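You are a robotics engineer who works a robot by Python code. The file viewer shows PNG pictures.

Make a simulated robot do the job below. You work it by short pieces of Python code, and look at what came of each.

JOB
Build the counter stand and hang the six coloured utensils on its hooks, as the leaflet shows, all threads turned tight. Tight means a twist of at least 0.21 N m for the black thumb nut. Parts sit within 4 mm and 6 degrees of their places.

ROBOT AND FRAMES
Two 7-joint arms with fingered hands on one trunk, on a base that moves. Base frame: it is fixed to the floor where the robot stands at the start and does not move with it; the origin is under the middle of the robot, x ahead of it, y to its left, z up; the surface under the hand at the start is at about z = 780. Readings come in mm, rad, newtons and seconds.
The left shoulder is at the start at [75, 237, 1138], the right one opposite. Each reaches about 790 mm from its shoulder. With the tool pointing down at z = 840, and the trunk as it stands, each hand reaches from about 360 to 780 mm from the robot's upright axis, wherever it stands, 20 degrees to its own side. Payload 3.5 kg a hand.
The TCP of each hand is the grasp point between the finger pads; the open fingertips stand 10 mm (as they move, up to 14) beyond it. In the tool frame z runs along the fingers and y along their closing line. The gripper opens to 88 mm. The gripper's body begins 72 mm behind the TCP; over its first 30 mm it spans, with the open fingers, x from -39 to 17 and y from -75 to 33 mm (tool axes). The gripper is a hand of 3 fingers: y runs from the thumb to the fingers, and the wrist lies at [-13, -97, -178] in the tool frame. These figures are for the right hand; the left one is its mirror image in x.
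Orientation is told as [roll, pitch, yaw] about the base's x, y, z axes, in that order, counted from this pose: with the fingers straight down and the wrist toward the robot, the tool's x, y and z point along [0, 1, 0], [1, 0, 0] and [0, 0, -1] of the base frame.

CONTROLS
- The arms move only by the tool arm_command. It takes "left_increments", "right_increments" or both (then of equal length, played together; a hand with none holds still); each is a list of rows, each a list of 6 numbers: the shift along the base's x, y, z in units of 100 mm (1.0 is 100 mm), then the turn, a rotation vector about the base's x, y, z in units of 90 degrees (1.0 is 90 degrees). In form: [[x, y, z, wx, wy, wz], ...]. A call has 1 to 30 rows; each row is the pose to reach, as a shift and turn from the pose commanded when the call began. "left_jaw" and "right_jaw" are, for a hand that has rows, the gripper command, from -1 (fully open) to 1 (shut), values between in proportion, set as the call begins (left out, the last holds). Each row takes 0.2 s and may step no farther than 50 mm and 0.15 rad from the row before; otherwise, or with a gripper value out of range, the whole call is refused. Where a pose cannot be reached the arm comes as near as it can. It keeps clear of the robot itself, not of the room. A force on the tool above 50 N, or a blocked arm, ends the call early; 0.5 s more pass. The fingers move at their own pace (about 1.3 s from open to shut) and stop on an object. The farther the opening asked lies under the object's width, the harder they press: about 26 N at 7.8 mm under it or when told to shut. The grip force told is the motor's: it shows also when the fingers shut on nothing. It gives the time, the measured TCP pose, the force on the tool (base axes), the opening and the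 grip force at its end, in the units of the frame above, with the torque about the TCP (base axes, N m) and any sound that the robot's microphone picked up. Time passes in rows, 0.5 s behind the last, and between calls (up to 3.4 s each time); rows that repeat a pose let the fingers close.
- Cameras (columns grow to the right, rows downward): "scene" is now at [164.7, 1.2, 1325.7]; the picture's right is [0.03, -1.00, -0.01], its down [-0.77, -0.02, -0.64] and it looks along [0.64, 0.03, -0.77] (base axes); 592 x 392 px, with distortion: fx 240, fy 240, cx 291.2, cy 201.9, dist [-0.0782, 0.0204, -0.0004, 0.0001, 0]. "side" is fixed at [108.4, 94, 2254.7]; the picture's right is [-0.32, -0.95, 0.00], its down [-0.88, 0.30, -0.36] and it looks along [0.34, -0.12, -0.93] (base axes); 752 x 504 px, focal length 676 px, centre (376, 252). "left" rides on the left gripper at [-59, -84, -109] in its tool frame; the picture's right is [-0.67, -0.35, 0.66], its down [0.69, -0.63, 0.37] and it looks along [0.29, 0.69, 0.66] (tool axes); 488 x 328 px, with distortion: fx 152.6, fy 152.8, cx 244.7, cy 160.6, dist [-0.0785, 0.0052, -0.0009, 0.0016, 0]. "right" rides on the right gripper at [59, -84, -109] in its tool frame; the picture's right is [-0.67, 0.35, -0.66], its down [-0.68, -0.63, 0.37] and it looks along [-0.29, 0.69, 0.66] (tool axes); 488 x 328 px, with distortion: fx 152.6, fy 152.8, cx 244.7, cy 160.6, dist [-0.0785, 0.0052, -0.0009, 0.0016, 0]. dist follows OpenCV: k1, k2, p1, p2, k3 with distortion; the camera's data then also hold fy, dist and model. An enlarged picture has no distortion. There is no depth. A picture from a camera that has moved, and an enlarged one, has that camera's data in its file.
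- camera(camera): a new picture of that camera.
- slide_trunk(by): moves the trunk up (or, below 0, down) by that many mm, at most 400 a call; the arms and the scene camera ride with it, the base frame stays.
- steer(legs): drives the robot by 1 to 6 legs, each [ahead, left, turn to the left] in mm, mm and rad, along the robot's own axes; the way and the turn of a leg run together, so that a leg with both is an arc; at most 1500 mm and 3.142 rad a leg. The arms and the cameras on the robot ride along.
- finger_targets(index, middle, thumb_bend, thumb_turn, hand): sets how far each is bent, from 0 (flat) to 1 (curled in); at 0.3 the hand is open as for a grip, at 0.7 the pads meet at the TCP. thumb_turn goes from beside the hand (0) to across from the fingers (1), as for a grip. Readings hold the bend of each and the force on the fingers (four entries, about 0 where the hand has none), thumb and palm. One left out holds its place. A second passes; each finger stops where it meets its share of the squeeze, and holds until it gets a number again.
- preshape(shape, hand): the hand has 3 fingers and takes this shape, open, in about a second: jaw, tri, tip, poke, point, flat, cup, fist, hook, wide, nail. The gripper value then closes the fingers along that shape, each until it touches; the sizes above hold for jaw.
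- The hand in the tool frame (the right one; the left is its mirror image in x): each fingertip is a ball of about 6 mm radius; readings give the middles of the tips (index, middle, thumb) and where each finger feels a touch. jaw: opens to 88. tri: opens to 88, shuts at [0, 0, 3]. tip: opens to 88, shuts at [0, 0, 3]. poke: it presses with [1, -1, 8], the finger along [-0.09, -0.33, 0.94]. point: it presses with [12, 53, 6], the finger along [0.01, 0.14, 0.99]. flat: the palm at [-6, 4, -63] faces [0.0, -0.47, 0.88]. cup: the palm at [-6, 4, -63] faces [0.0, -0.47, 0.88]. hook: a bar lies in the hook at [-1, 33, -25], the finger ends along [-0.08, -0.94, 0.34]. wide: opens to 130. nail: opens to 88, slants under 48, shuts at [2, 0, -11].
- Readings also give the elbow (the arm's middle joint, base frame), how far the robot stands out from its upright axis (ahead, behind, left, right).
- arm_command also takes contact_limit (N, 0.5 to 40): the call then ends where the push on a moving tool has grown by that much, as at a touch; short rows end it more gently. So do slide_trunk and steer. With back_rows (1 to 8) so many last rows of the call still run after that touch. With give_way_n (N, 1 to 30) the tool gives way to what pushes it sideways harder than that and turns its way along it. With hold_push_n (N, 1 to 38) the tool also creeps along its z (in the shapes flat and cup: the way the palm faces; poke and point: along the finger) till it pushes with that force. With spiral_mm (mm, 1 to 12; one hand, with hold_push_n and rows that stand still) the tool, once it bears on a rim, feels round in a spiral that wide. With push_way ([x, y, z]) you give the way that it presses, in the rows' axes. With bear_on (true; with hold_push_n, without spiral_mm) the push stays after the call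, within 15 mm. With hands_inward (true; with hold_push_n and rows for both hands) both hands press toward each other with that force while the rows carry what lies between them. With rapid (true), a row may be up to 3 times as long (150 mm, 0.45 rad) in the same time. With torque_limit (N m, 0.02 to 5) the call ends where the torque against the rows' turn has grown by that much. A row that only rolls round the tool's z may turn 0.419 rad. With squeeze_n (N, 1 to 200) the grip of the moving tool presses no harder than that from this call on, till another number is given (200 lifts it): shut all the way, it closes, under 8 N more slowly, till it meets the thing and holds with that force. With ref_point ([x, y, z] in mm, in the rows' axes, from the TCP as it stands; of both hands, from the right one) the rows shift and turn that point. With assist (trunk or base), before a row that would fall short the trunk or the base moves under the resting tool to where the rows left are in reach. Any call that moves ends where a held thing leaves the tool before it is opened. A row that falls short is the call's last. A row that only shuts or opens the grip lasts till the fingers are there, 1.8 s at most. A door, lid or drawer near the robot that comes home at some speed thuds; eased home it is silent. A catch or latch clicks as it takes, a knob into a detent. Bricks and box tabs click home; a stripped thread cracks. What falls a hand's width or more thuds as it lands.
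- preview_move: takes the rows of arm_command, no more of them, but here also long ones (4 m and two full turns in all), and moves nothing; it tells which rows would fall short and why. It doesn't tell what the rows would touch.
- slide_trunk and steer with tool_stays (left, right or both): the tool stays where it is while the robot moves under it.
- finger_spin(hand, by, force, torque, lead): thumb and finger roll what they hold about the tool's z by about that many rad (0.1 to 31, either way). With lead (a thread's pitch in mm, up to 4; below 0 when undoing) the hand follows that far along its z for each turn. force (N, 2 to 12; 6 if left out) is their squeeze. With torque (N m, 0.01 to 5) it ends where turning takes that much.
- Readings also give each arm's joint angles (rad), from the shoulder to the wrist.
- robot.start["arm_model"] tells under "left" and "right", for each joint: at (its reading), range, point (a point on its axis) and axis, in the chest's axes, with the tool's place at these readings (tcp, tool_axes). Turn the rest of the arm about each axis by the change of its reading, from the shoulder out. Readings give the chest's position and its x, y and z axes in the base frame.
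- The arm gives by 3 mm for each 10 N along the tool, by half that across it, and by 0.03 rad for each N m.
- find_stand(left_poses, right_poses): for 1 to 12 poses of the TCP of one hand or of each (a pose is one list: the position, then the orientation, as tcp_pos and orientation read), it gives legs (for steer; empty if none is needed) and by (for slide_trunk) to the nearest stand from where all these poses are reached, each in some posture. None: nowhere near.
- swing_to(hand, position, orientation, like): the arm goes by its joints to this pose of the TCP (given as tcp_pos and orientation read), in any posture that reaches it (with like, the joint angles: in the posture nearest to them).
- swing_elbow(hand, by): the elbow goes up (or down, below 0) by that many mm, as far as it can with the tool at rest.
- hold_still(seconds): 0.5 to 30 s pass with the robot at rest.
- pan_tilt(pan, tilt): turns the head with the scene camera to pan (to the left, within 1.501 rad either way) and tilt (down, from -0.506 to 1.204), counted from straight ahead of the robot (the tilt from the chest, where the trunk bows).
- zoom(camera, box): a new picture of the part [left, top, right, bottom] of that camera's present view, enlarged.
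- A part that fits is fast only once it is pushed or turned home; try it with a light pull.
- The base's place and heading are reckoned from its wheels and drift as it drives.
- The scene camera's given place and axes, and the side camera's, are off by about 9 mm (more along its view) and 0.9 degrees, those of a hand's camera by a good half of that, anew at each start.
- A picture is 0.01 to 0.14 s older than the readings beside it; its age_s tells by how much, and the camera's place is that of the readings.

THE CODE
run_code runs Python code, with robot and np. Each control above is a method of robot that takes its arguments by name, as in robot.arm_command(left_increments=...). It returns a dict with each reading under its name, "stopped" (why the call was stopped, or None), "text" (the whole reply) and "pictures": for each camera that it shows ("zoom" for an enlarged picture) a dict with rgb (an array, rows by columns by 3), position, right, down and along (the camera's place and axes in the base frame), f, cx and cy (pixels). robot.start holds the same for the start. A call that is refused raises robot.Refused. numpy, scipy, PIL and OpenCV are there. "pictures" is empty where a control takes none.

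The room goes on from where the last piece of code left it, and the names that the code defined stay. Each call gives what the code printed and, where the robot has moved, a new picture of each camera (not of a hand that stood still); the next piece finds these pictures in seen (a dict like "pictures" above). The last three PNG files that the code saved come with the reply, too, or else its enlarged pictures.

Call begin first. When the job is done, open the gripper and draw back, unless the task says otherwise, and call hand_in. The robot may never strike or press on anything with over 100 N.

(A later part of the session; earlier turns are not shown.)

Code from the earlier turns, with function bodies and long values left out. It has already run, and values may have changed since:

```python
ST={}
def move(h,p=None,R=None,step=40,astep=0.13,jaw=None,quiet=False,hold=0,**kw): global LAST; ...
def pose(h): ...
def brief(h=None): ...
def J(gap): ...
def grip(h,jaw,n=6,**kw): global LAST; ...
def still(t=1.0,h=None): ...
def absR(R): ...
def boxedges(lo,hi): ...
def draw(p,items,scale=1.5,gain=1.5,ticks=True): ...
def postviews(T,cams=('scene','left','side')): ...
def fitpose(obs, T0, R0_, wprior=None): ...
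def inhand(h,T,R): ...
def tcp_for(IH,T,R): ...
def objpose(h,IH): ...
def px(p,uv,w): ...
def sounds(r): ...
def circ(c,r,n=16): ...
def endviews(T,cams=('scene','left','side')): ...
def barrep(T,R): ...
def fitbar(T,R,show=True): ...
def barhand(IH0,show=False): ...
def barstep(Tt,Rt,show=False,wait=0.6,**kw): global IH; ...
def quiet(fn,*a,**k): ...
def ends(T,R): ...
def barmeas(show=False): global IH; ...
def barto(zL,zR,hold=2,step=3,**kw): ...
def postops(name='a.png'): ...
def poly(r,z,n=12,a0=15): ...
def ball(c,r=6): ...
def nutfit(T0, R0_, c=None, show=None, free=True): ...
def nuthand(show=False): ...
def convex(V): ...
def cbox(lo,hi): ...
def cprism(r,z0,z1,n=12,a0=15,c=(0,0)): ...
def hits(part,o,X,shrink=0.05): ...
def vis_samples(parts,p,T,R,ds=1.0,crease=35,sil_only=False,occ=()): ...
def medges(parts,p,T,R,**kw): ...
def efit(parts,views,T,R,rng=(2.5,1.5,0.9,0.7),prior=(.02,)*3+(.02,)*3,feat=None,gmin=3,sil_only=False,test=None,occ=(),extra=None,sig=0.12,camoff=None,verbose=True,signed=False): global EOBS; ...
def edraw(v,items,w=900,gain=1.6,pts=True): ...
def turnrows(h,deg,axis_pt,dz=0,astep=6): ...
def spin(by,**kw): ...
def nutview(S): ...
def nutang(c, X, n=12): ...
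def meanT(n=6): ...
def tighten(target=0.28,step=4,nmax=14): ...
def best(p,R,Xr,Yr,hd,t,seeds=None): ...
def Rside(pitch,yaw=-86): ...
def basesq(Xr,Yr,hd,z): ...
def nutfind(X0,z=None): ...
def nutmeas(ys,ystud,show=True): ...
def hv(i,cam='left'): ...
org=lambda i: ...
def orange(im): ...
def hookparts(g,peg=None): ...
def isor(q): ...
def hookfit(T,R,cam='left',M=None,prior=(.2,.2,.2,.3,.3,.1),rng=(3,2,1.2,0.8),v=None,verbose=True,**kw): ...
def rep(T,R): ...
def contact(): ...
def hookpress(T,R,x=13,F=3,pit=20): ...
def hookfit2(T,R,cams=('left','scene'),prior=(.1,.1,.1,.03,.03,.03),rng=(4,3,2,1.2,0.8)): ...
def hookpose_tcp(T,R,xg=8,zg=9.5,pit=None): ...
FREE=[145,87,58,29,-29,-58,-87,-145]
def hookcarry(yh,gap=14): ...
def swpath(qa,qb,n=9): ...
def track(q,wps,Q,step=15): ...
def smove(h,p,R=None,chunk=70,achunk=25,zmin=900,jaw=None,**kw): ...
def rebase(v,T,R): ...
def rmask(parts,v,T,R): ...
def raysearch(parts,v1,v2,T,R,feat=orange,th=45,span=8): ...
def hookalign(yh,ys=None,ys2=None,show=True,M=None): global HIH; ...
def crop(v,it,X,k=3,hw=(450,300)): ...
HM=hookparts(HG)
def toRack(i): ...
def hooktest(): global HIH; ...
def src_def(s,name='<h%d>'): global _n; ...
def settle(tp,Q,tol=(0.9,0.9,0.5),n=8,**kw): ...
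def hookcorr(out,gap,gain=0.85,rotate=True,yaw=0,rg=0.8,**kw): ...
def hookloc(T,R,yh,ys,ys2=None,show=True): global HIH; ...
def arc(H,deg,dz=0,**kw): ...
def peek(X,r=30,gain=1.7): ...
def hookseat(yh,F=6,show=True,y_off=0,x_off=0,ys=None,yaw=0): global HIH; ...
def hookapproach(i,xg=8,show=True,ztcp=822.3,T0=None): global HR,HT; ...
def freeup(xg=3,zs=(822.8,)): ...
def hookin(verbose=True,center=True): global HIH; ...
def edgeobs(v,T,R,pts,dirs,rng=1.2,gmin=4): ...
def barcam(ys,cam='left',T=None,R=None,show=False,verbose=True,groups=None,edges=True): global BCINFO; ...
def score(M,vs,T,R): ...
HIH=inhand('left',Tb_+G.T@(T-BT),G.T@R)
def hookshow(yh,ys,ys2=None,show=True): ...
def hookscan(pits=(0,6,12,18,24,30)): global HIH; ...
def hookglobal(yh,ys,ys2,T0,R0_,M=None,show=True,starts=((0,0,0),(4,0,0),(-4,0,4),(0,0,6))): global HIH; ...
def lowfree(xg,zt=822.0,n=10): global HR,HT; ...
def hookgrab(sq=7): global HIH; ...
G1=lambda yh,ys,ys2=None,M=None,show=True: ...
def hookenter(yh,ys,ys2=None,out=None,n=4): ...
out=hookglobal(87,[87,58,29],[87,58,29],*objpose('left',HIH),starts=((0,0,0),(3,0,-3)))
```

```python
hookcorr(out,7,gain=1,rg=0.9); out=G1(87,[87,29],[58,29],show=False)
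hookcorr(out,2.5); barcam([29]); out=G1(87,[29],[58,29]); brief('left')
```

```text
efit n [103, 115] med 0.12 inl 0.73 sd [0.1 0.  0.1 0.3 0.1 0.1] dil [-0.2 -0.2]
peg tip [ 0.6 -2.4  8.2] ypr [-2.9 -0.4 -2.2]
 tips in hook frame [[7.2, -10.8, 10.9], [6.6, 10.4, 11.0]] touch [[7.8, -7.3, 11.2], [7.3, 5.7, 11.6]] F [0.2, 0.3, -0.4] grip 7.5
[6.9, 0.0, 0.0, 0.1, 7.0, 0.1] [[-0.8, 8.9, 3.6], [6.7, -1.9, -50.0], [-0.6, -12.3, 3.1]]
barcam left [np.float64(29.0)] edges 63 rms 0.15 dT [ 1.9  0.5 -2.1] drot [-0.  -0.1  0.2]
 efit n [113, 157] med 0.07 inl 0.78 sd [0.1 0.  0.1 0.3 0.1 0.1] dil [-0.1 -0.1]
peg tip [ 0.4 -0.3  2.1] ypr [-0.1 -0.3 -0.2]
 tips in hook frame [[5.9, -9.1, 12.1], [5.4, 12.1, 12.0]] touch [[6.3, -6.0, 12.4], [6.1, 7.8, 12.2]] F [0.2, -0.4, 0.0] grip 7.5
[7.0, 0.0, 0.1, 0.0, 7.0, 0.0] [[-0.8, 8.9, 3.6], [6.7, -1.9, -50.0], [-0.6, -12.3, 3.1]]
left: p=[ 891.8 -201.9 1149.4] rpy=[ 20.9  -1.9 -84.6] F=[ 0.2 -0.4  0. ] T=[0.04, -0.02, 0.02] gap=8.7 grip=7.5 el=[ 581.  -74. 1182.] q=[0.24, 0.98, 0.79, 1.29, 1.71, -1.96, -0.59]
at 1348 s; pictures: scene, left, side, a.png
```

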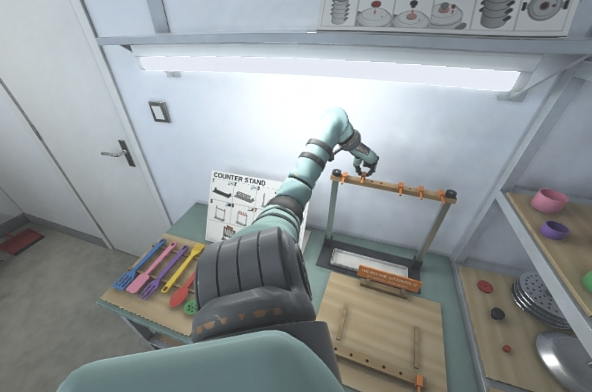

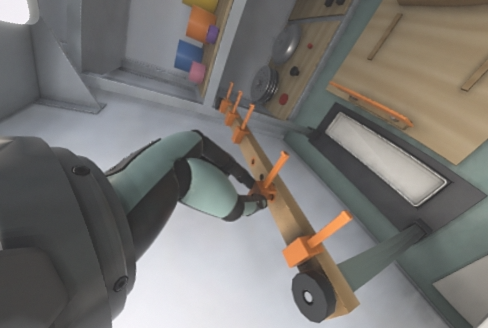

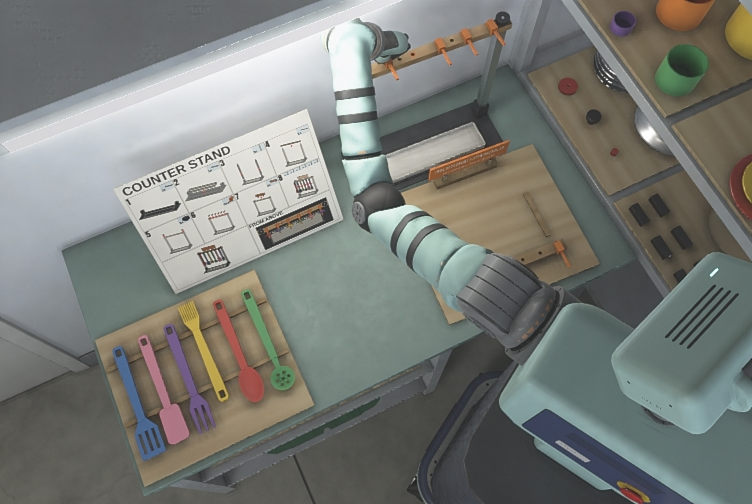

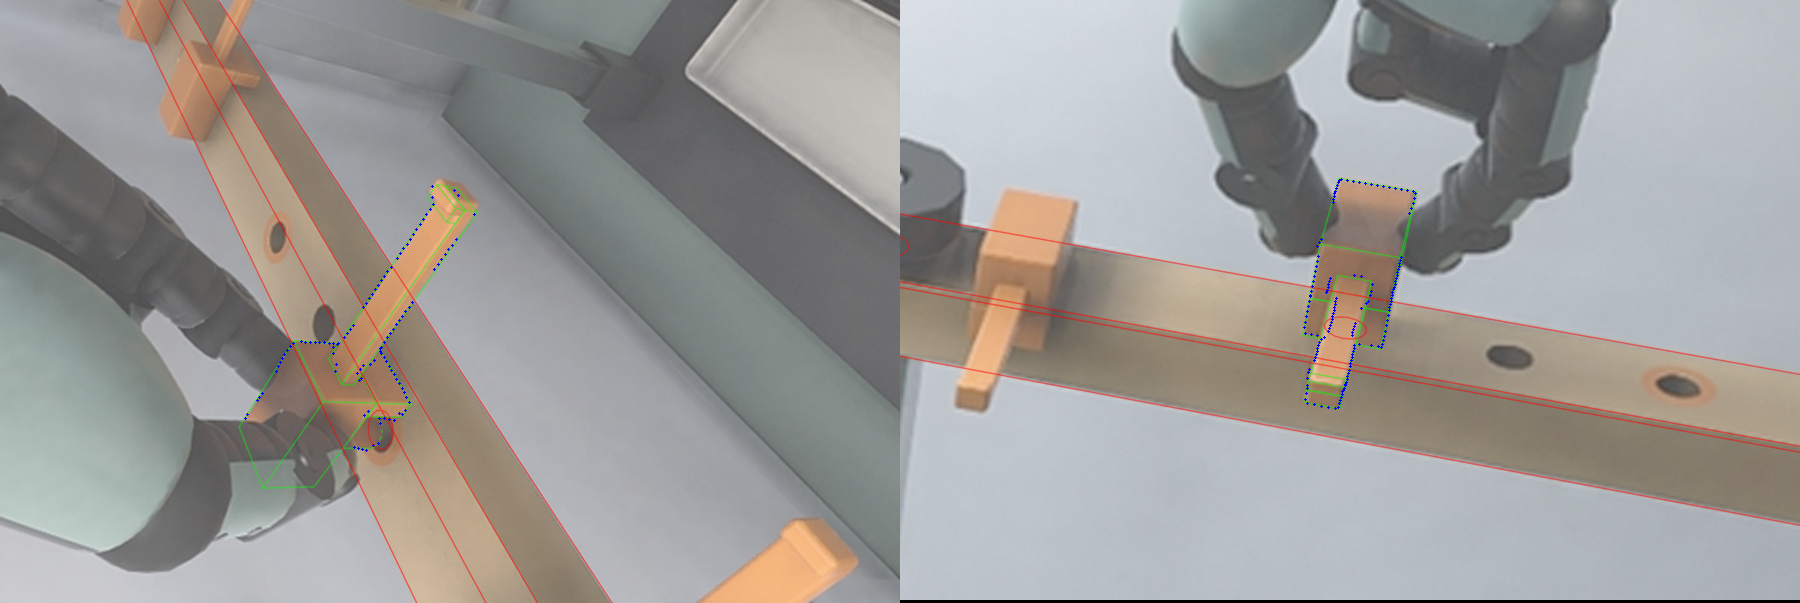

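```python
out=G1(87,[58,29],show=False)
out=hookenter(87,[58,29],out=out,n=2)
def hookdown():
    p,Q=pose('left'); r=move('left',p+[0,0,-4],Q,step=1.2,contact_limit=2.8); still(0.5,'left')
    if not r['stopped']:
        p,_=pose('left'); r=move('left',p+[0,0,-6],Q,step=1.2,contact_limit=2.8); still(0.5,'left')
if out[0][2]<-2: hookdown(); out=G1(87,[29],[58,29],M=HM)
```

```text
efit n [107, 156] med 0.09 inl 0.78 sd [0.1 0.  0.1 0.3 0.1 0.1] dil [-0. -0.]
peg tip [ 0.1 -0.2  2.3] ypr [-0.1 -0.  -0.1]
 tips in hook frame [[6.0, -9.4, 11.9], [5.5, 11.8, 11.9]] touch [[6.4, -6.2, 12.2], [6.2, 7.6, 12.0]] F [0.2, -0.4, 0.0] grip 7.5
[7.0, 0.0, 0.1, 0.0, 7.0, 0.0] [[-0.8, 8.9, 3.6], [6.7, -1.9, -50.0], [-0.6, -12.3, 3.1]]
left: p=[ 890.8 -203.6 1144.7] rpy=[ 20.9  -1.9 -84.6] F=[ 1.3  0.1 -1.4] T=[0.0, -0.03, 0.02] gap=8.7 grip=7.4 el=[ 576.  -75. 1179.] q=[0.24, 0.97, 0.79, 1.29, 1.7, -1.95, -0.61]
left meanF [0.17, 0.3, -0.41] F [0.7, 0.4, -0.2] T [-0.01, 0.04, 0.01] ff [7.1, 0.0, 0.0, 0.0, 6.9, 0.0] touch [[0.7, 6.3, 3.3], None, [0.2, -7.1, 3.4]]
 efit n [94, 141] med 0.10 inl 0.81 sd [0.1 0.  0.1 0.3 0.1 0.1] dil [-0.1 -0.1]
peg tip [ 0.1 -0.5 -3.9] ypr [-0.1  0.3 -0.4]
 tips in hook frame [[5.1, -9.6, 11.7], [4.5, 11.6, 11.8]] touch [[6.3, -7.0, 12.5], [5.5, 6.4, 11.9]] F [0.7, 0.4, -0.2] grip 7.5
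[7.1, 0.0, 0.0, 0.0, 6.9, 0.0] [[-0.8, 8.9, 3.6], [6.7, -1.9, -50.0], [-0.6, -12.3, 3.1]]
left: p=[ 891.3 -204.3 1141.4] rpy=[ 20.9  -1.9 -84.6] F=[ 0.5  0.6 -0.5] T=[0.04, -0.01, 0.03] gap=8.7 grip=6.8 el=[ 576.  -75. 1174.] q=[0.24, 0.96, 0.79, 1.28, 1.7, -1.94, -0.61]
left meanF [0.43, 0.6, 0.23] F [-0.4, 0.4, -0.1] T [0.04, 0.02, 0.02] ff [6.6, 0.0, 0.0, 0.0, 7.3, 0.0] touch [[0.0, 5.7, 3.3], None, [0.3, -8.0, 2.5]]
left: p=[ 891.9 -203.5 1137. ] rpy=[ 20.9  -1.9 -84.6] F=[ 0.1 -0.1  1.5] T=[0.01, 0.0, -0.01] gap=9.0 grip=6.9 el=[ 575.  -79. 1173.] q=[0.25, 0.95, 0.81, 1.28, 1.68, -1.95, -0.62]
STOPPED: stopped in row 5 (left hand): the force on the tool changed by as much as was asked; the commanded pose now lies on the row's line, as far along as the tool got
left meanF [-0.21, 0.34, 2.28] F [0.4, 0.6, 2.3] T [-0.01, 0.02, 0.0] ff [6.7, 0.0, 0.0, 0.0, 7.3, 0.0] touch [[-0.6, 6.2, 2.9], None, [-1.2, -7.9, 3.1]]
 efit n [114, 133] med 0.11 inl 0.80 sd [0.1 0.  0.1 0.4 0.1 0.1] dil [-0.1 -0. ]
peg tip [ -0.    0.4 -11.7] ypr [ 0.1 -0.5  0.6]
 tips in hook frame [[5.7, -10.6, 12.3], [6.1, 10.4, 12.7]] touch [[5.6, -7.9, 12.9], [4.8, 6.2, 12.0]] F [0.4, 0.6, 2.3] grip 7.1
[6.7, 0.0, 0.0, 0.0, 7.3, 0.0] [[-0.8, 8.9, 3.6], [6.7, -1.9, -50.0], [0.4, -12.1, 2.7]]
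at 1354 s; pictures: scene, left, side, a.png
```

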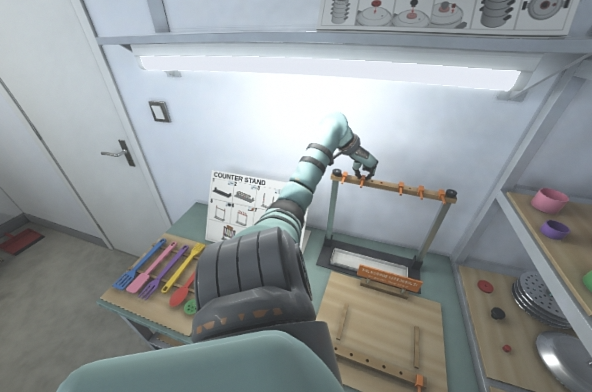

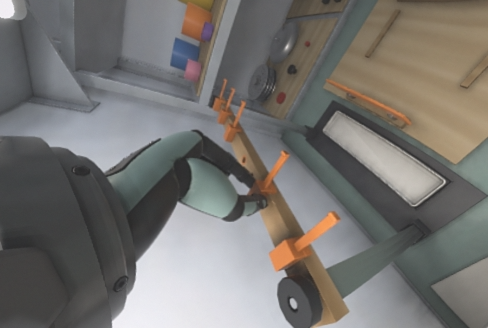

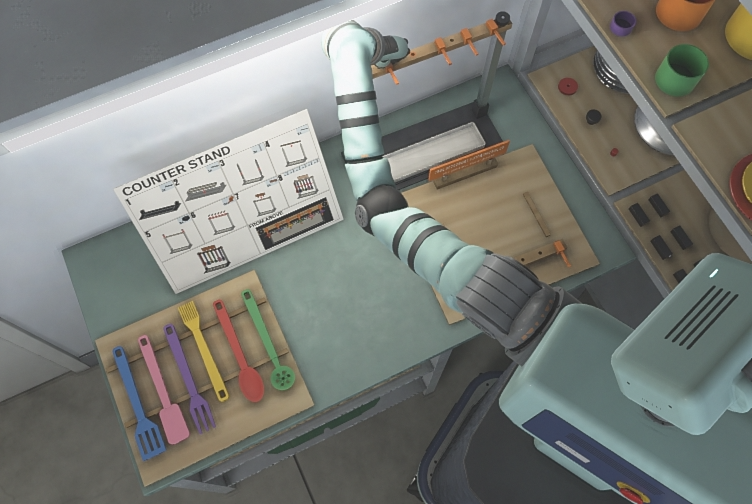

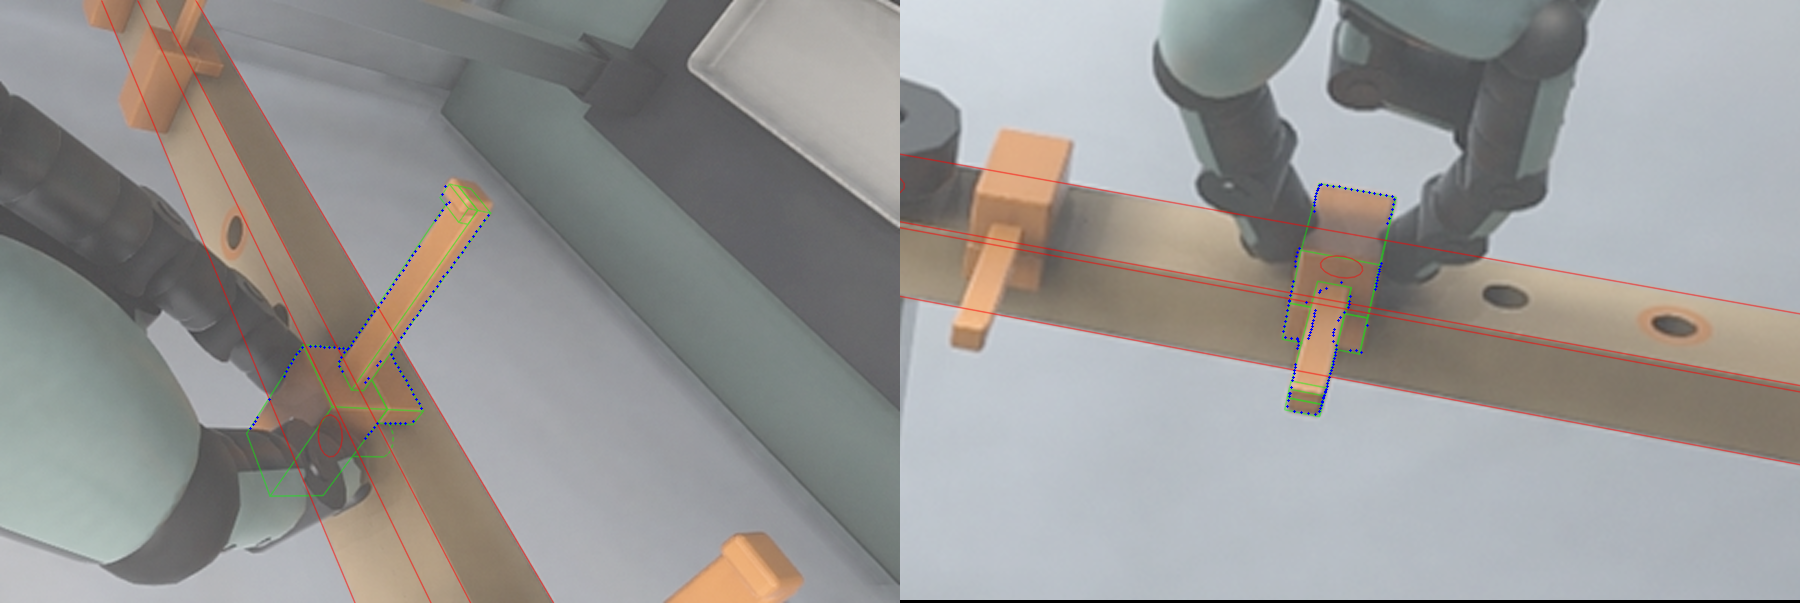

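```python
grip('left',J(24),n=6); FREE.remove(87)
out=hookseat(87,ys=[58,29])
import shutil; shutil.copy('a.png','b.png')
print(toRack(5)); brief('left')
hookapproach(5,xg=5,ztcp=823.1); print(ST['left_finger forces'])
```

```text
left: p=[ 890.3 -204.3 1135.8] rpy=[ 20.9  -1.9 -84.6] F=[0.  0.4 0.2] T=[-0.04, 0.02, -0.01] gap=23.5 grip=0.0 el=[ 575.  -79. 1173.] q=[0.25, 0.95, 0.81, 1.28, 1.68, -1.95, -0.62]
   tips [[-0.3, 18.4, 2.8], [7.0, -3.6, -39.8], [0.1, -18.7, 3.6]] ff [0.1, 0.0, 0.0, 0.0, 0.0, 0.0] []
left: p=[ 897.3 -201.4 1154. ] rpy=[ 20.2   0.2 -86. ] F=[ 0.  -0.5  0.3] T=[0.0, 0.03, 0.03] gap=3.9 grip=0.1 el=[ 590.  -81. 1194.] q=[0.29, 1.02, 0.76, 1.22, 1.73, -2.0, -0.6]
   tips [[-0.8, 6.8, 3.1], [7.8, -2.1, -38.5], [0.6, -7.7, 1.4]] ff [0.0, 0.1, 0.0, 0.0, 0.0, 0.1] []
pressed: cap over bar 14.9 [-0.4, 0.5, 5.0] False [3.7, 0.0, 0.0, 0.0, 1.8, 0.0]
 efit n [139, 166] med 0.09 inl 0.85 sd [0.1 0.  0.  0.3 0.1 0.1] dil [-0.1  0. ]
peg tip - hole [ -0.5   0.3 -11.4] (hand cam alone [ -1.1   1.6 -10.1] 1.0 ) hook rot [ 0.4 -0.3  0.2] bar [ 2.  -0.   0.2] [ 4.7 -0.6 -1.5] F [0.1, -0.2, -0.3] grip 0.0
True
left: p=[ 570.2 -498.   929.2] rpy=[ 22.1  -2.6 -86.7] F=[-0.2  0.7 -0.3] T=[0.01, 0.0, 0.0] gap=26.6 grip=0.0 el=[ 391. -145. 1023.] q=[-0.01, 0.24, -0.13, 1.98, 0.56, -1.35, -0.1]
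left: p=[ 507.4 -486.4  841.4] rpy=[ 22.1  -2.6 -87.1] F=[-1.4  0.4  0.4] T=[0.01, 0.0, 0.0] gap=26.6 grip=0.0 el=[ 352. -113. 1022.] q=[-0.16, 0.21, -0.32, 1.85, 0.26, -1.0, -0.07]
 efit n [141] med 0.07 inl 0.93 sd [0.3 0.3 0.3 0.9 0.5 0.4] dil [0.]
[ 503.6 -485.9  808.9] [ 0.9 -3.7  5.6]
contact in hook frame [ 2.  -1.9 18.9] [ 2.8 -1.2 17.7] tcp z 828.2
contact in hook frame [ 5.9  0.2 12.9] [ 6.3  0.4 12.9] tcp z 823.4
left: p=[ 509.5 -484.   823.4] rpy=[ 22.3  -2.6 -84.4] F=[ 0.1 -0.7  0.2] T=[-0.01, -0.03, 0.02] gap=26.6 grip=0.1 el=[ 356. -112. 1024.] q=[-0.15, 0.22, -0.35, 1.78, 0.16, -0.93, 0.02]
mean origin [ 504.4 -485.   807.7]
[0.0, 0.0, 0.1, 0.1, 0.1, 0.1]
at 1379 s; pictures: scene, left, side, b.png, a.png
```

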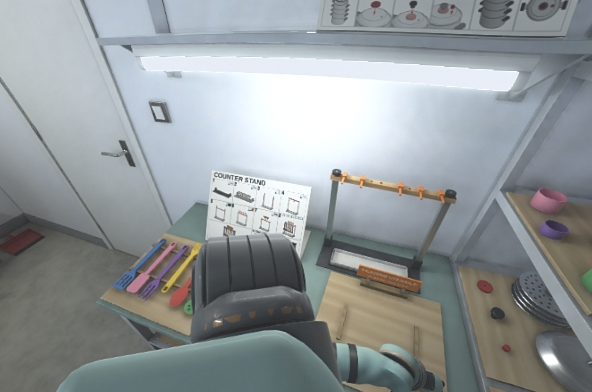

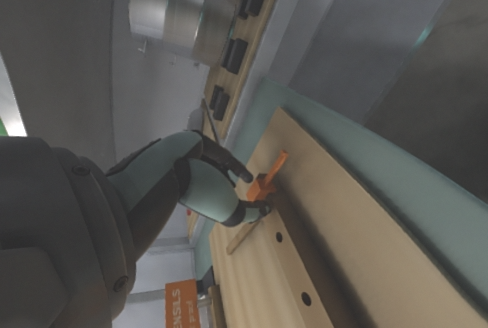

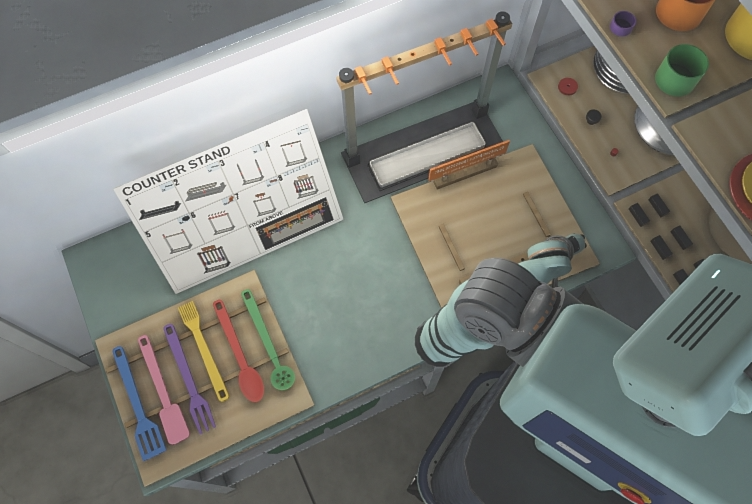

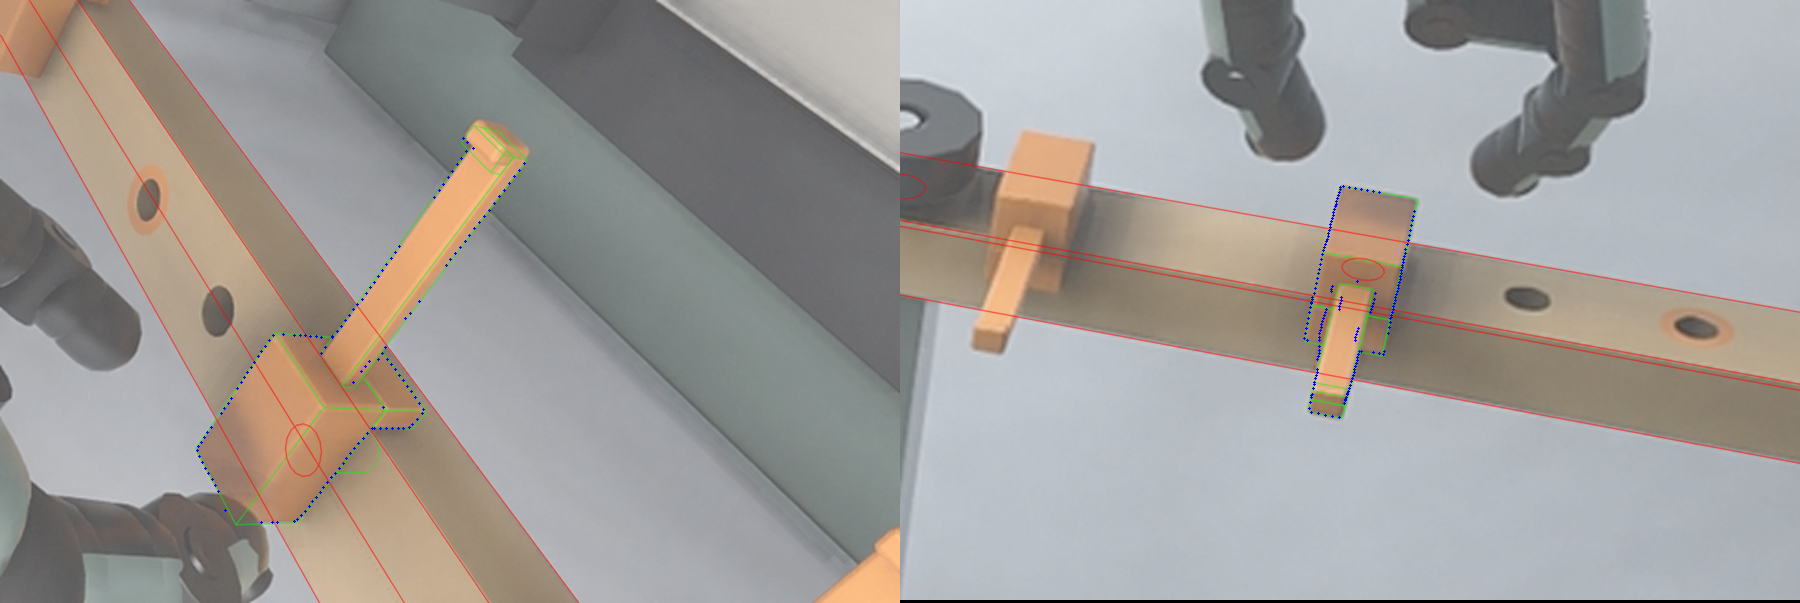

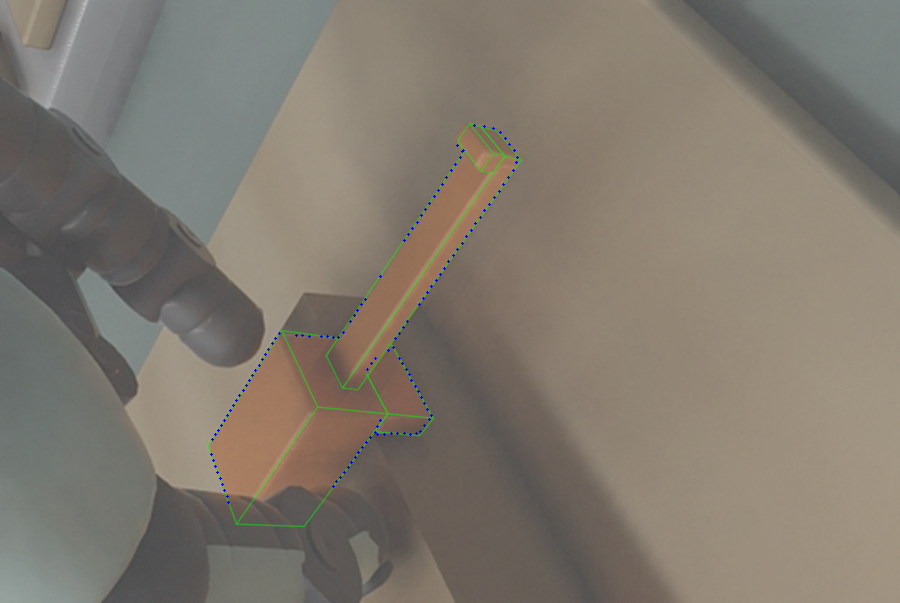

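```python
if lowfree(5,zt=822.3): hookgrab()
```

```text
[ 508.1 -484.2  822.3] 0.3 [ 5.3  0.6 11.4]
left: p=[ 508.2 -484.2  822.2] rpy=[ 22.3  -2.6 -84.4] F=[0.5 0.1 0.4] T=[-0.02, -0.01, 0.01] gap=12.9 grip=7.0 el=[ 356. -112. 1024.] q=[-0.15, 0.22, -0.35, 1.78, 0.16, -0.93, 0.02]
   tips [[0.2, 11.2, 3.5], [7.6, -3.2, -48.0], [0.0, -10.5, 2.0]] ff [6.1, 0.0, 0.0, 0.0, 6.1, 0.0] [('left_touch', [[-0.3, 6.4, 2.9], None, [0.7, -6.3, 2.0]])]
 efit n [99] med 0.07 inl 0.93 sd [0.7 0.6 0.7 0.8 0.6 0.6] dil [-0.2]
[ 501.5 -483.6  810.7] [-0.4 -1.9  4.7]
 tips in hook frame [[8.6, -12.6, 8.5], [7.6, 9.2, 9.0]] touch [[7.9, -7.8, 8.7], [8.3, 5.0, 9.4]] F [0.5, 0.1, 0.4] grip 7.0
left: p=[ 507.5 -482.6  827.3] rpy=[ 22.3  -2.6 -84.4] F=[-0.8  0.3 -0.2] T=[0.0, 0.0, 0.0] gap=12.9 grip=6.2 el=[ 356. -114. 1024.] q=[-0.16, 0.22, -0.35, 1.8, 0.17, -0.95, 0.02]
 efit n [121] med 0.06 inl 0.93 sd [0.6 0.5 0.6 0.8 0.5 0.5] dil [-0.2]
[ 501.4 -482.9  816.4] [-0.2 -1.4  4.4]
 tips in hook frame [[8.1, -11.6, 8.0], [6.9, 10.2, 8.4]] touch [[6.9, -6.8, 7.9], [7.4, 6.9, 8.8]] F [-0.8, 0.3, -0.2] grip 6.2
at 1384 s; pictures: scene, left, side, a.png
```

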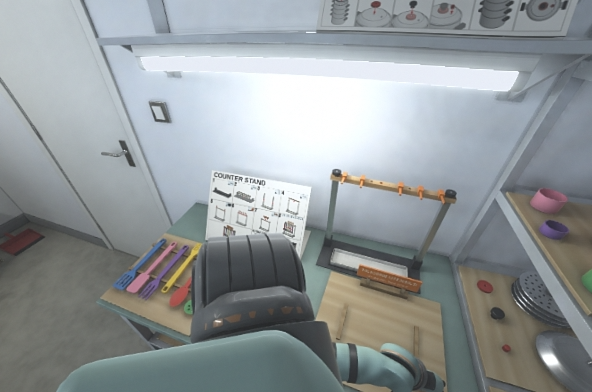

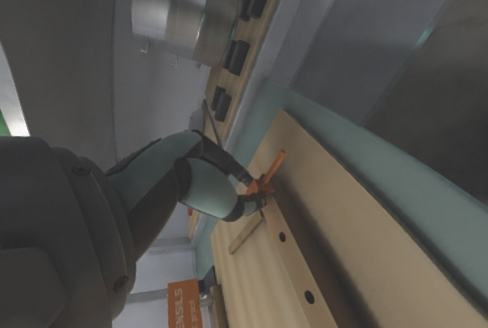

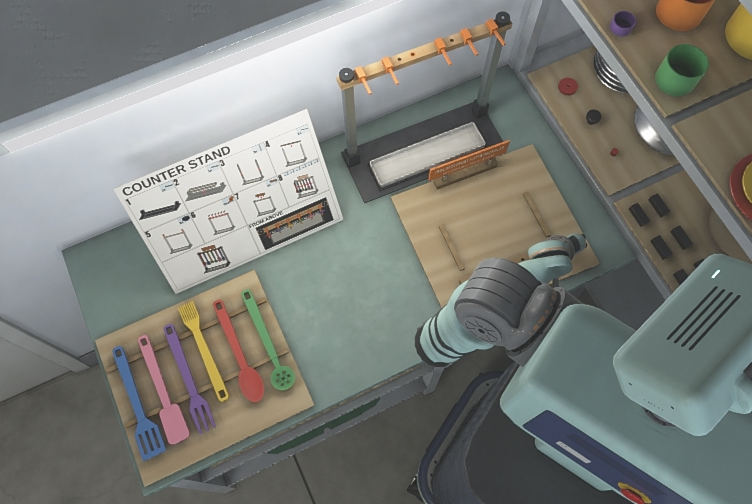

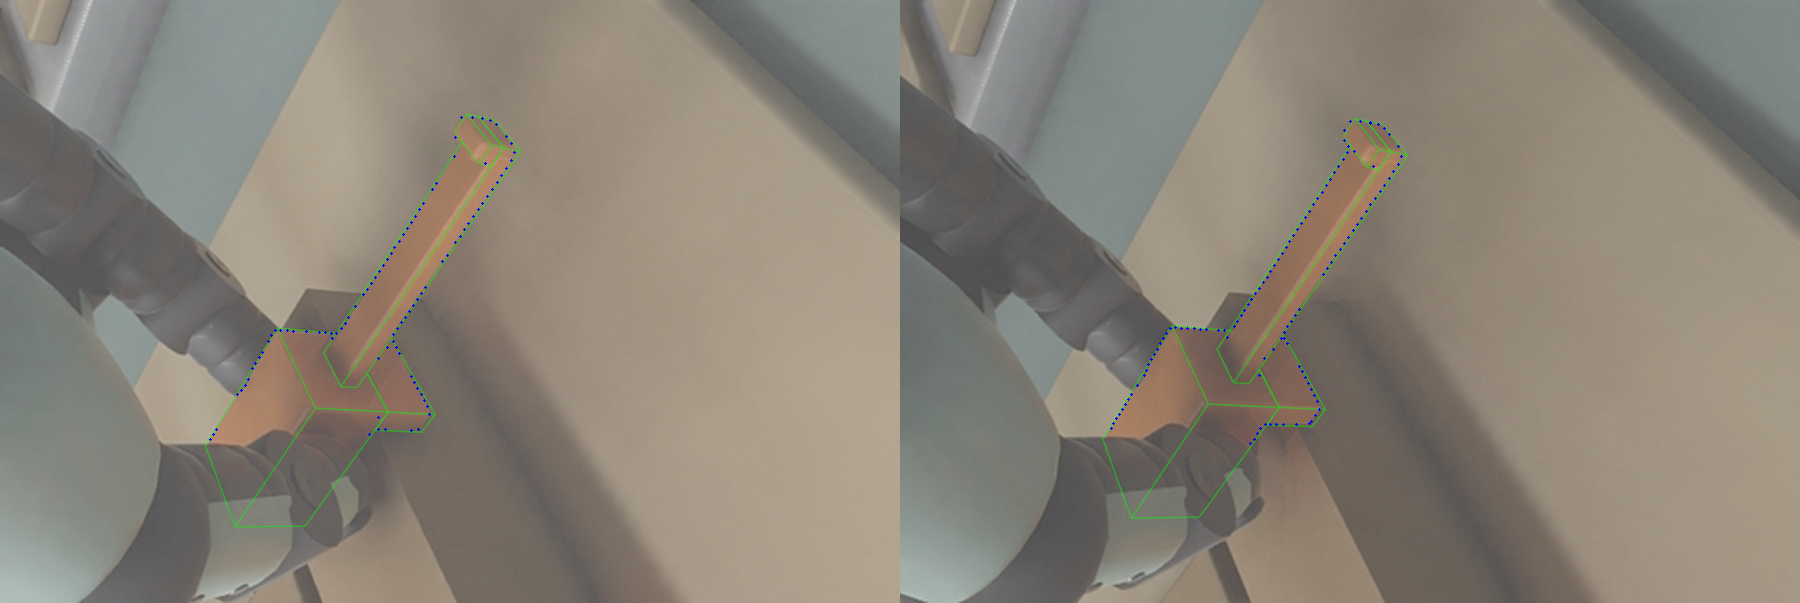

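```python
print(hookcarry(29,gap=15)); brief('left')
barcam([58,29]); barcam([58,29],cam='scene')
out=hookglobal(29,[58,29],[58,-58],*objpose('left',HIH),starts=((0,0,0),(3,0,-3)))
```

```text
efit n [124] med 0.04 inl 0.95 sd [0.7 0.5 0.6 0.7 0.5 0.5] dil [-0.2]
 tips in hook frame [[8.2, -14.2, 7.7], [7.1, 7.5, 8.2]] touch [[7.5, -10.1, 7.2], [6.8, 4.2, 8.3]] F [-0.2, -0.1, -0.5] grip 6.8
 efit n [107] med 0.07 inl 0.93 sd [0.6 0.5 0.6 0.8 0.6 0.6] dil [-0.1]
 tips in hook frame [[7.6, -13.5, 9.6], [7.9, 8.4, 11.3]] touch [[7.2, -11.1, 9.6], [7.1, 3.5, 10.1]] F [0.1, 0.2, -0.1] grip 7.1
left: p=[ 896.2 -261.1 1162.7] rpy=[ 18.8  -0.6 -88. ] F=[-0.2  0.4 -0.4] T=[0.01, -0.01, -0.02] gap=10.7 grip=7.0 el=[ 598.  -74. 1224.] q=[0.3, 1.15, 0.45, 1.2, 1.84, -1.75, -0.58]
True
left: p=[ 896.2 -261.1 1162.7] rpy=[ 18.8  -0.6 -88. ] F=[-0.2  0.4 -0.4] T=[0.01, -0.01, -0.02] gap=10.7 grip=7.0 el=[ 598.  -74. 1224.] q=[0.3, 1.15, 0.45, 1.2, 1.84, -1.75, -0.58]
barcam left [np.float64(58.0), np.float64(29.0)] edges 59 rms 0.32 dT [0.4 0.1 0.1] drot [-0.1 -0.1 -0.3]
barcam scene [np.float64(58.0), np.float64(29.0)] edges 91 rms 0.27 dT [ 4.2 -0.6 -1.3] drot [-0.  -0.1 -0. ]
 efit n [105, 116] med 0.15 inl 0.80 sd [0.1 0.  0.1 0.4 0.2 0.1] dil [-0.2 -0.2]
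peg tip [ 0.1 -1.6 16.6] ypr [-0.3  1.7  3.3]
 tips in hook frame [[7.2, -9.8, 9.3], [6.5, 13.0, 8.9]] touch [[7.4, -7.0, 9.5], [6.4, 7.4, 9.1]] F [-0.2, 0.4, -0.4] grip 7.0
[5.7, 0.0, 0.0, 0.0, 5.8, 0.0] [[0.2, 11.2, 3.5], [6.5, -1.9, -48.7], [-0.6, -11.6, 2.0]]
at 1397 s; pictures: scene, left, side, a.png
```

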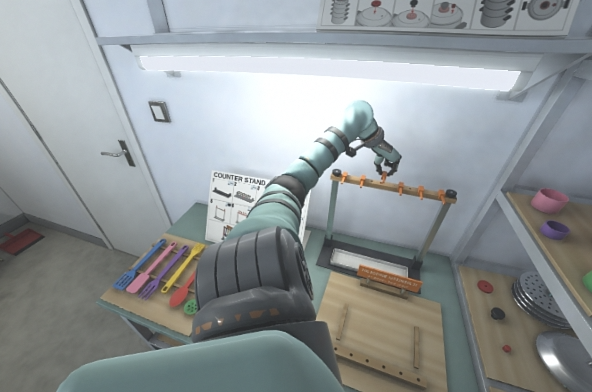

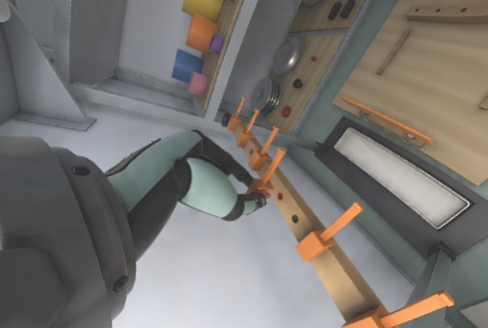

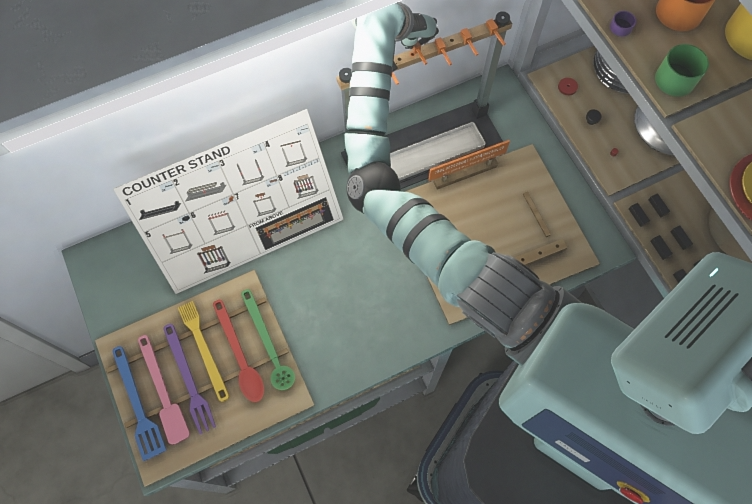

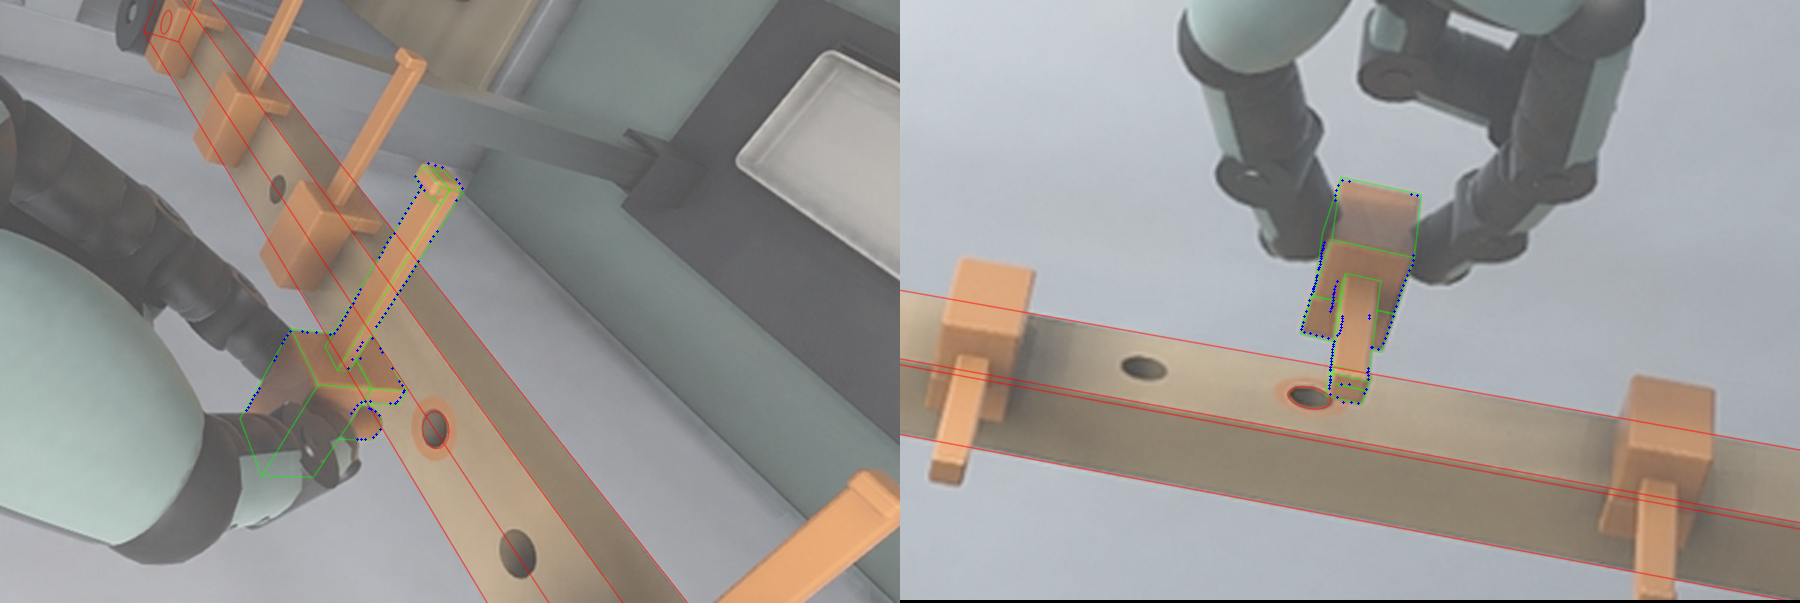

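```python
YP=[58,-58]
hookcorr(out,7,gain=1,rg=0.9); out=G1(29,[58,29,-58],YP,show=False)
hookcorr(out,2.5); barcam(YP); out=G1(29,YP); brief('left')
```

```text
efit n [119, 141] med 0.11 inl 0.78 sd [0.1 0.  0.1 0.3 0.1 0.1] dil [-0.1 -0.1]
peg tip [-1.9  1.   7.6] ypr [-1.6  1.6  0.5]
 tips in hook frame [[6.1, -12.0, 9.5], [5.5, 11.1, 9.6]] touch [[5.5, -7.0, 9.5], [6.0, 5.9, 9.5]] F [0.0, -0.3, -0.9] grip 6.6
[6.0, 0.1, 0.0, 0.0, 6.1, 0.0] [[-0.7, 11.5, 3.6], [6.5, -1.9, -48.7], [-0.6, -11.6, 2.0]]
barcam left [np.float64(58.0), np.float64(-58.0)] edges 96 rms 0.40 dT [ 2.1 -0.5  0.6] drot [-0.7 -0.3 -0.3]
 efit n [128, 150] med 0.12 inl 0.76 sd [0.1 0.  0.1 0.4 0.1 0.1] dil [-0.2 -0.1]
peg tip [-0.7 -0.7  2.5] ypr [-0.7  0.2 -0.2]
 tips in hook frame [[6.6, -12.0, 9.9], [5.9, 11.1, 10.2]] touch [[6.3, -7.5, 10.2], [4.8, 5.6, 8.8]] F [-0.5, -0.1, -0.4] grip 7.6
[6.0, 0.1, 0.0, 0.0, 6.0, 0.0] [[-0.7, 11.5, 3.6], [6.5, -1.9, -48.7], [-0.6, -11.6, 2.0]]
left: p=[ 896.1 -261.  1149.7] rpy=[ 21.8  -4.  -86.7] F=[-0.5 -0.1 -0.4] T=[0.0, -0.01, 0.0] gap=10.2 grip=7.6 el=[ 587.  -66. 1203.] q=[0.22, 1.09, 0.53, 1.27, 1.78, -1.65, -0.63]
at 1400 s; pictures: scene, left, side, a.png
```

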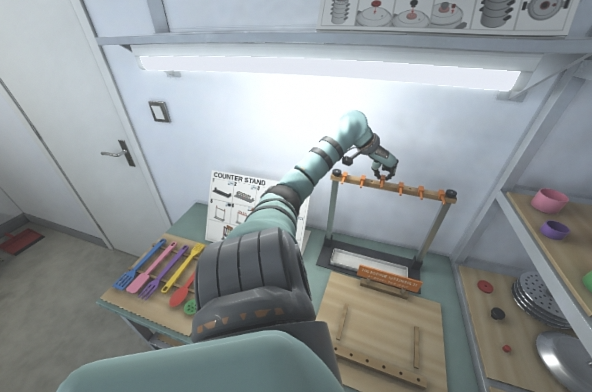

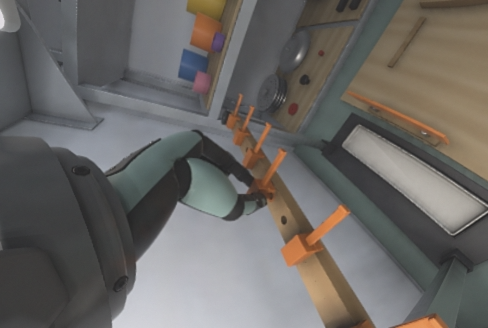

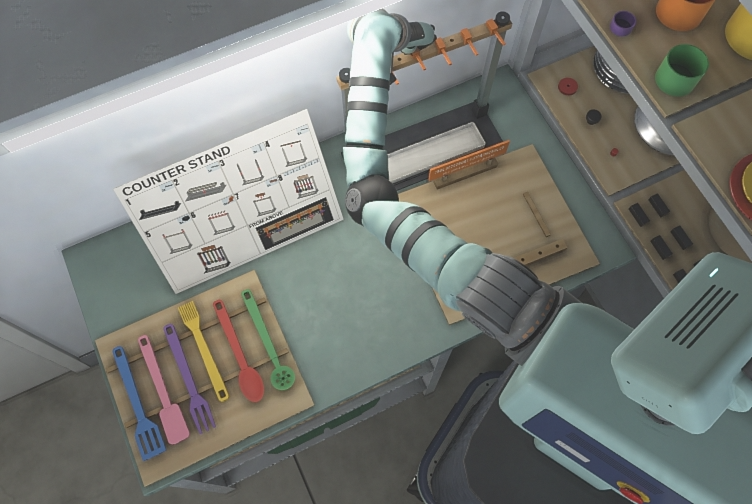

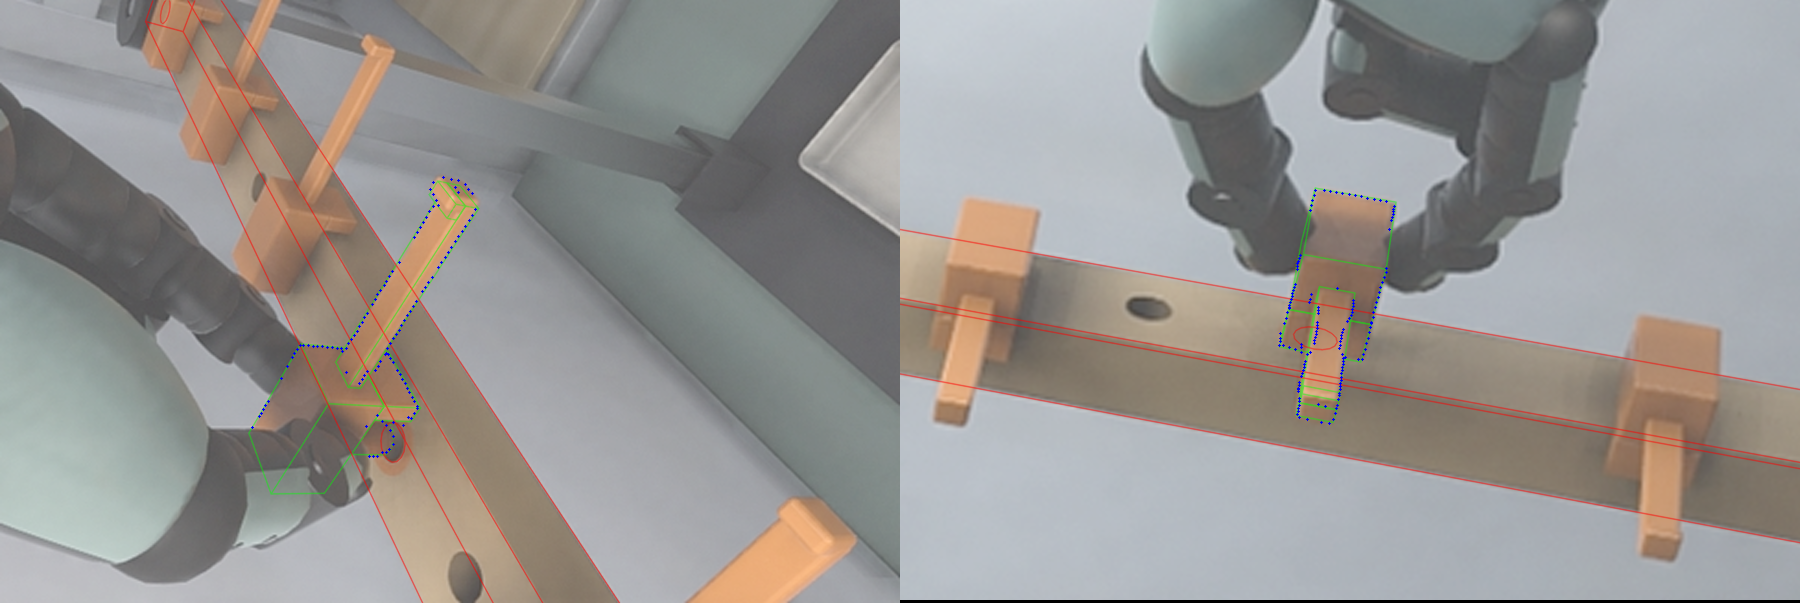

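```python
r=hookcorr(out,-3.5,gain=0.8,rotate=False,step=1.2,contact_limit=2.5); brief('left'); still(0.5,'left')
out=G1(29,[58],YP,M=HM)
if out[0][2]<-2 and not r['stopped']: hookdown(); out=G1(29,[58],YP,M=HM)
```

```text
left: p=[ 894.4 -259.  1142.9] rpy=[ 21.8  -4.  -86.7] F=[ 0.2  0.2 -0.1] T=[-0.03, 0.03, 0.03] gap=10.3 grip=6.5 el=[ 584.  -63. 1198.] q=[0.22, 1.08, 0.53, 1.27, 1.77, -1.64, -0.65]
left meanF [-0.32, 0.48, -0.21] F [0.2, 0.3, 0.4] T [-0.01, -0.01, -0.03] ff [6.1, 0.0, 0.0, 0.0, 6.0, 0.0] touch [[-1.5, 7.3, 2.6], None, [-1.0, -6.7, 3.2]]
 efit n [97, 145] med 0.12 inl 0.74 sd [0.1 0.  0.1 0.4 0.2 0.1] dil [-0.1 -0. ]
peg tip [-0.8  0.1 -3.7] ypr [-0.8  0.8 -0.8]
 tips in hook frame [[4.5, -11.2, 9.5], [4.0, 11.9, 9.8]] touch [[3.4, -7.0, 9.9], [4.1, 7.0, 8.8]] F [0.2, 0.3, 0.4] grip 7.1
[6.1, 0.0, 0.0, 0.0, 6.0, 0.0] [[-0.7, 11.5, 3.6], [6.5, -1.9, -48.7], [-0.6, -11.6, 2.0]]
left: p=[ 895.6 -258.3 1138.7] rpy=[ 21.8  -4.  -86.7] F=[ 0.1 -0.3 -0.4] T=[0.02, 0.0, -0.03] gap=10.3 grip=7.0 el=[ 584.  -66. 1197.] q=[0.21, 1.07, 0.53, 1.27, 1.76, -1.64, -0.66]
left meanF [-0.18, 0.16, -0.16] F [0.4, -0.4, -0.1] T [0.01, 0.01, -0.03] ff [6.1, 0.0, 0.0, 0.0, 6.1, 0.1] touch [[-0.9, 7.8, 3.5], None, [-1.3, -6.7, 2.4]]
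left: p=[ 895.9 -259.6 1135.1] rpy=[ 21.7  -3.9 -86.7] F=[ 0.  -0.6  1.3] T=[-0.02, 0.0, -0.02] gap=10.2 grip=6.9 el=[ 582.  -65. 1195.] q=[0.21, 1.06, 0.53, 1.27, 1.76, -1.63, -0.66]
STOPPED: stopped in row 5 (left hand): the force on the tool changed by as much as was asked; the commanded pose now lies on the row's line, as far along as the tool got
left meanF [-0.16, -0.54, 2.11] F [0.1, -0.6, 2.3] T [0.02, 0.01, -0.02] ff [6.4, 0.0, 0.0, 0.1, 7.1, 0.0] touch [[-0.7, 7.2, 2.7], None, [-1.7, -7.5, 4.6]]
 efit n [99, 126] med 0.10 inl 0.79 sd [0.1 0.  0.1 0.4 0.1 0.1] dil [-0.1  0. ]
peg tip [ -0.7  -0.1 -10.5] ypr [ 0.2 -0.8 -1.2]
 tips in hook frame [[7.2, -12.2, 8.2], [7.1, 11.0, 8.7]] touch [[7.0, -7.8, 8.8], [7.0, 6.8, 6.0]] F [0.1, -0.6, 2.3] grip 7.7
[6.4, 0.0, 0.0, 0.1, 7.1, 0.0] [[-0.7, 11.5, 3.6], [6.5, -1.9, -48.7], [-0.6, -11.6, 2.0]]
at 1406 s; pictures: scene, left, side, a.png
```

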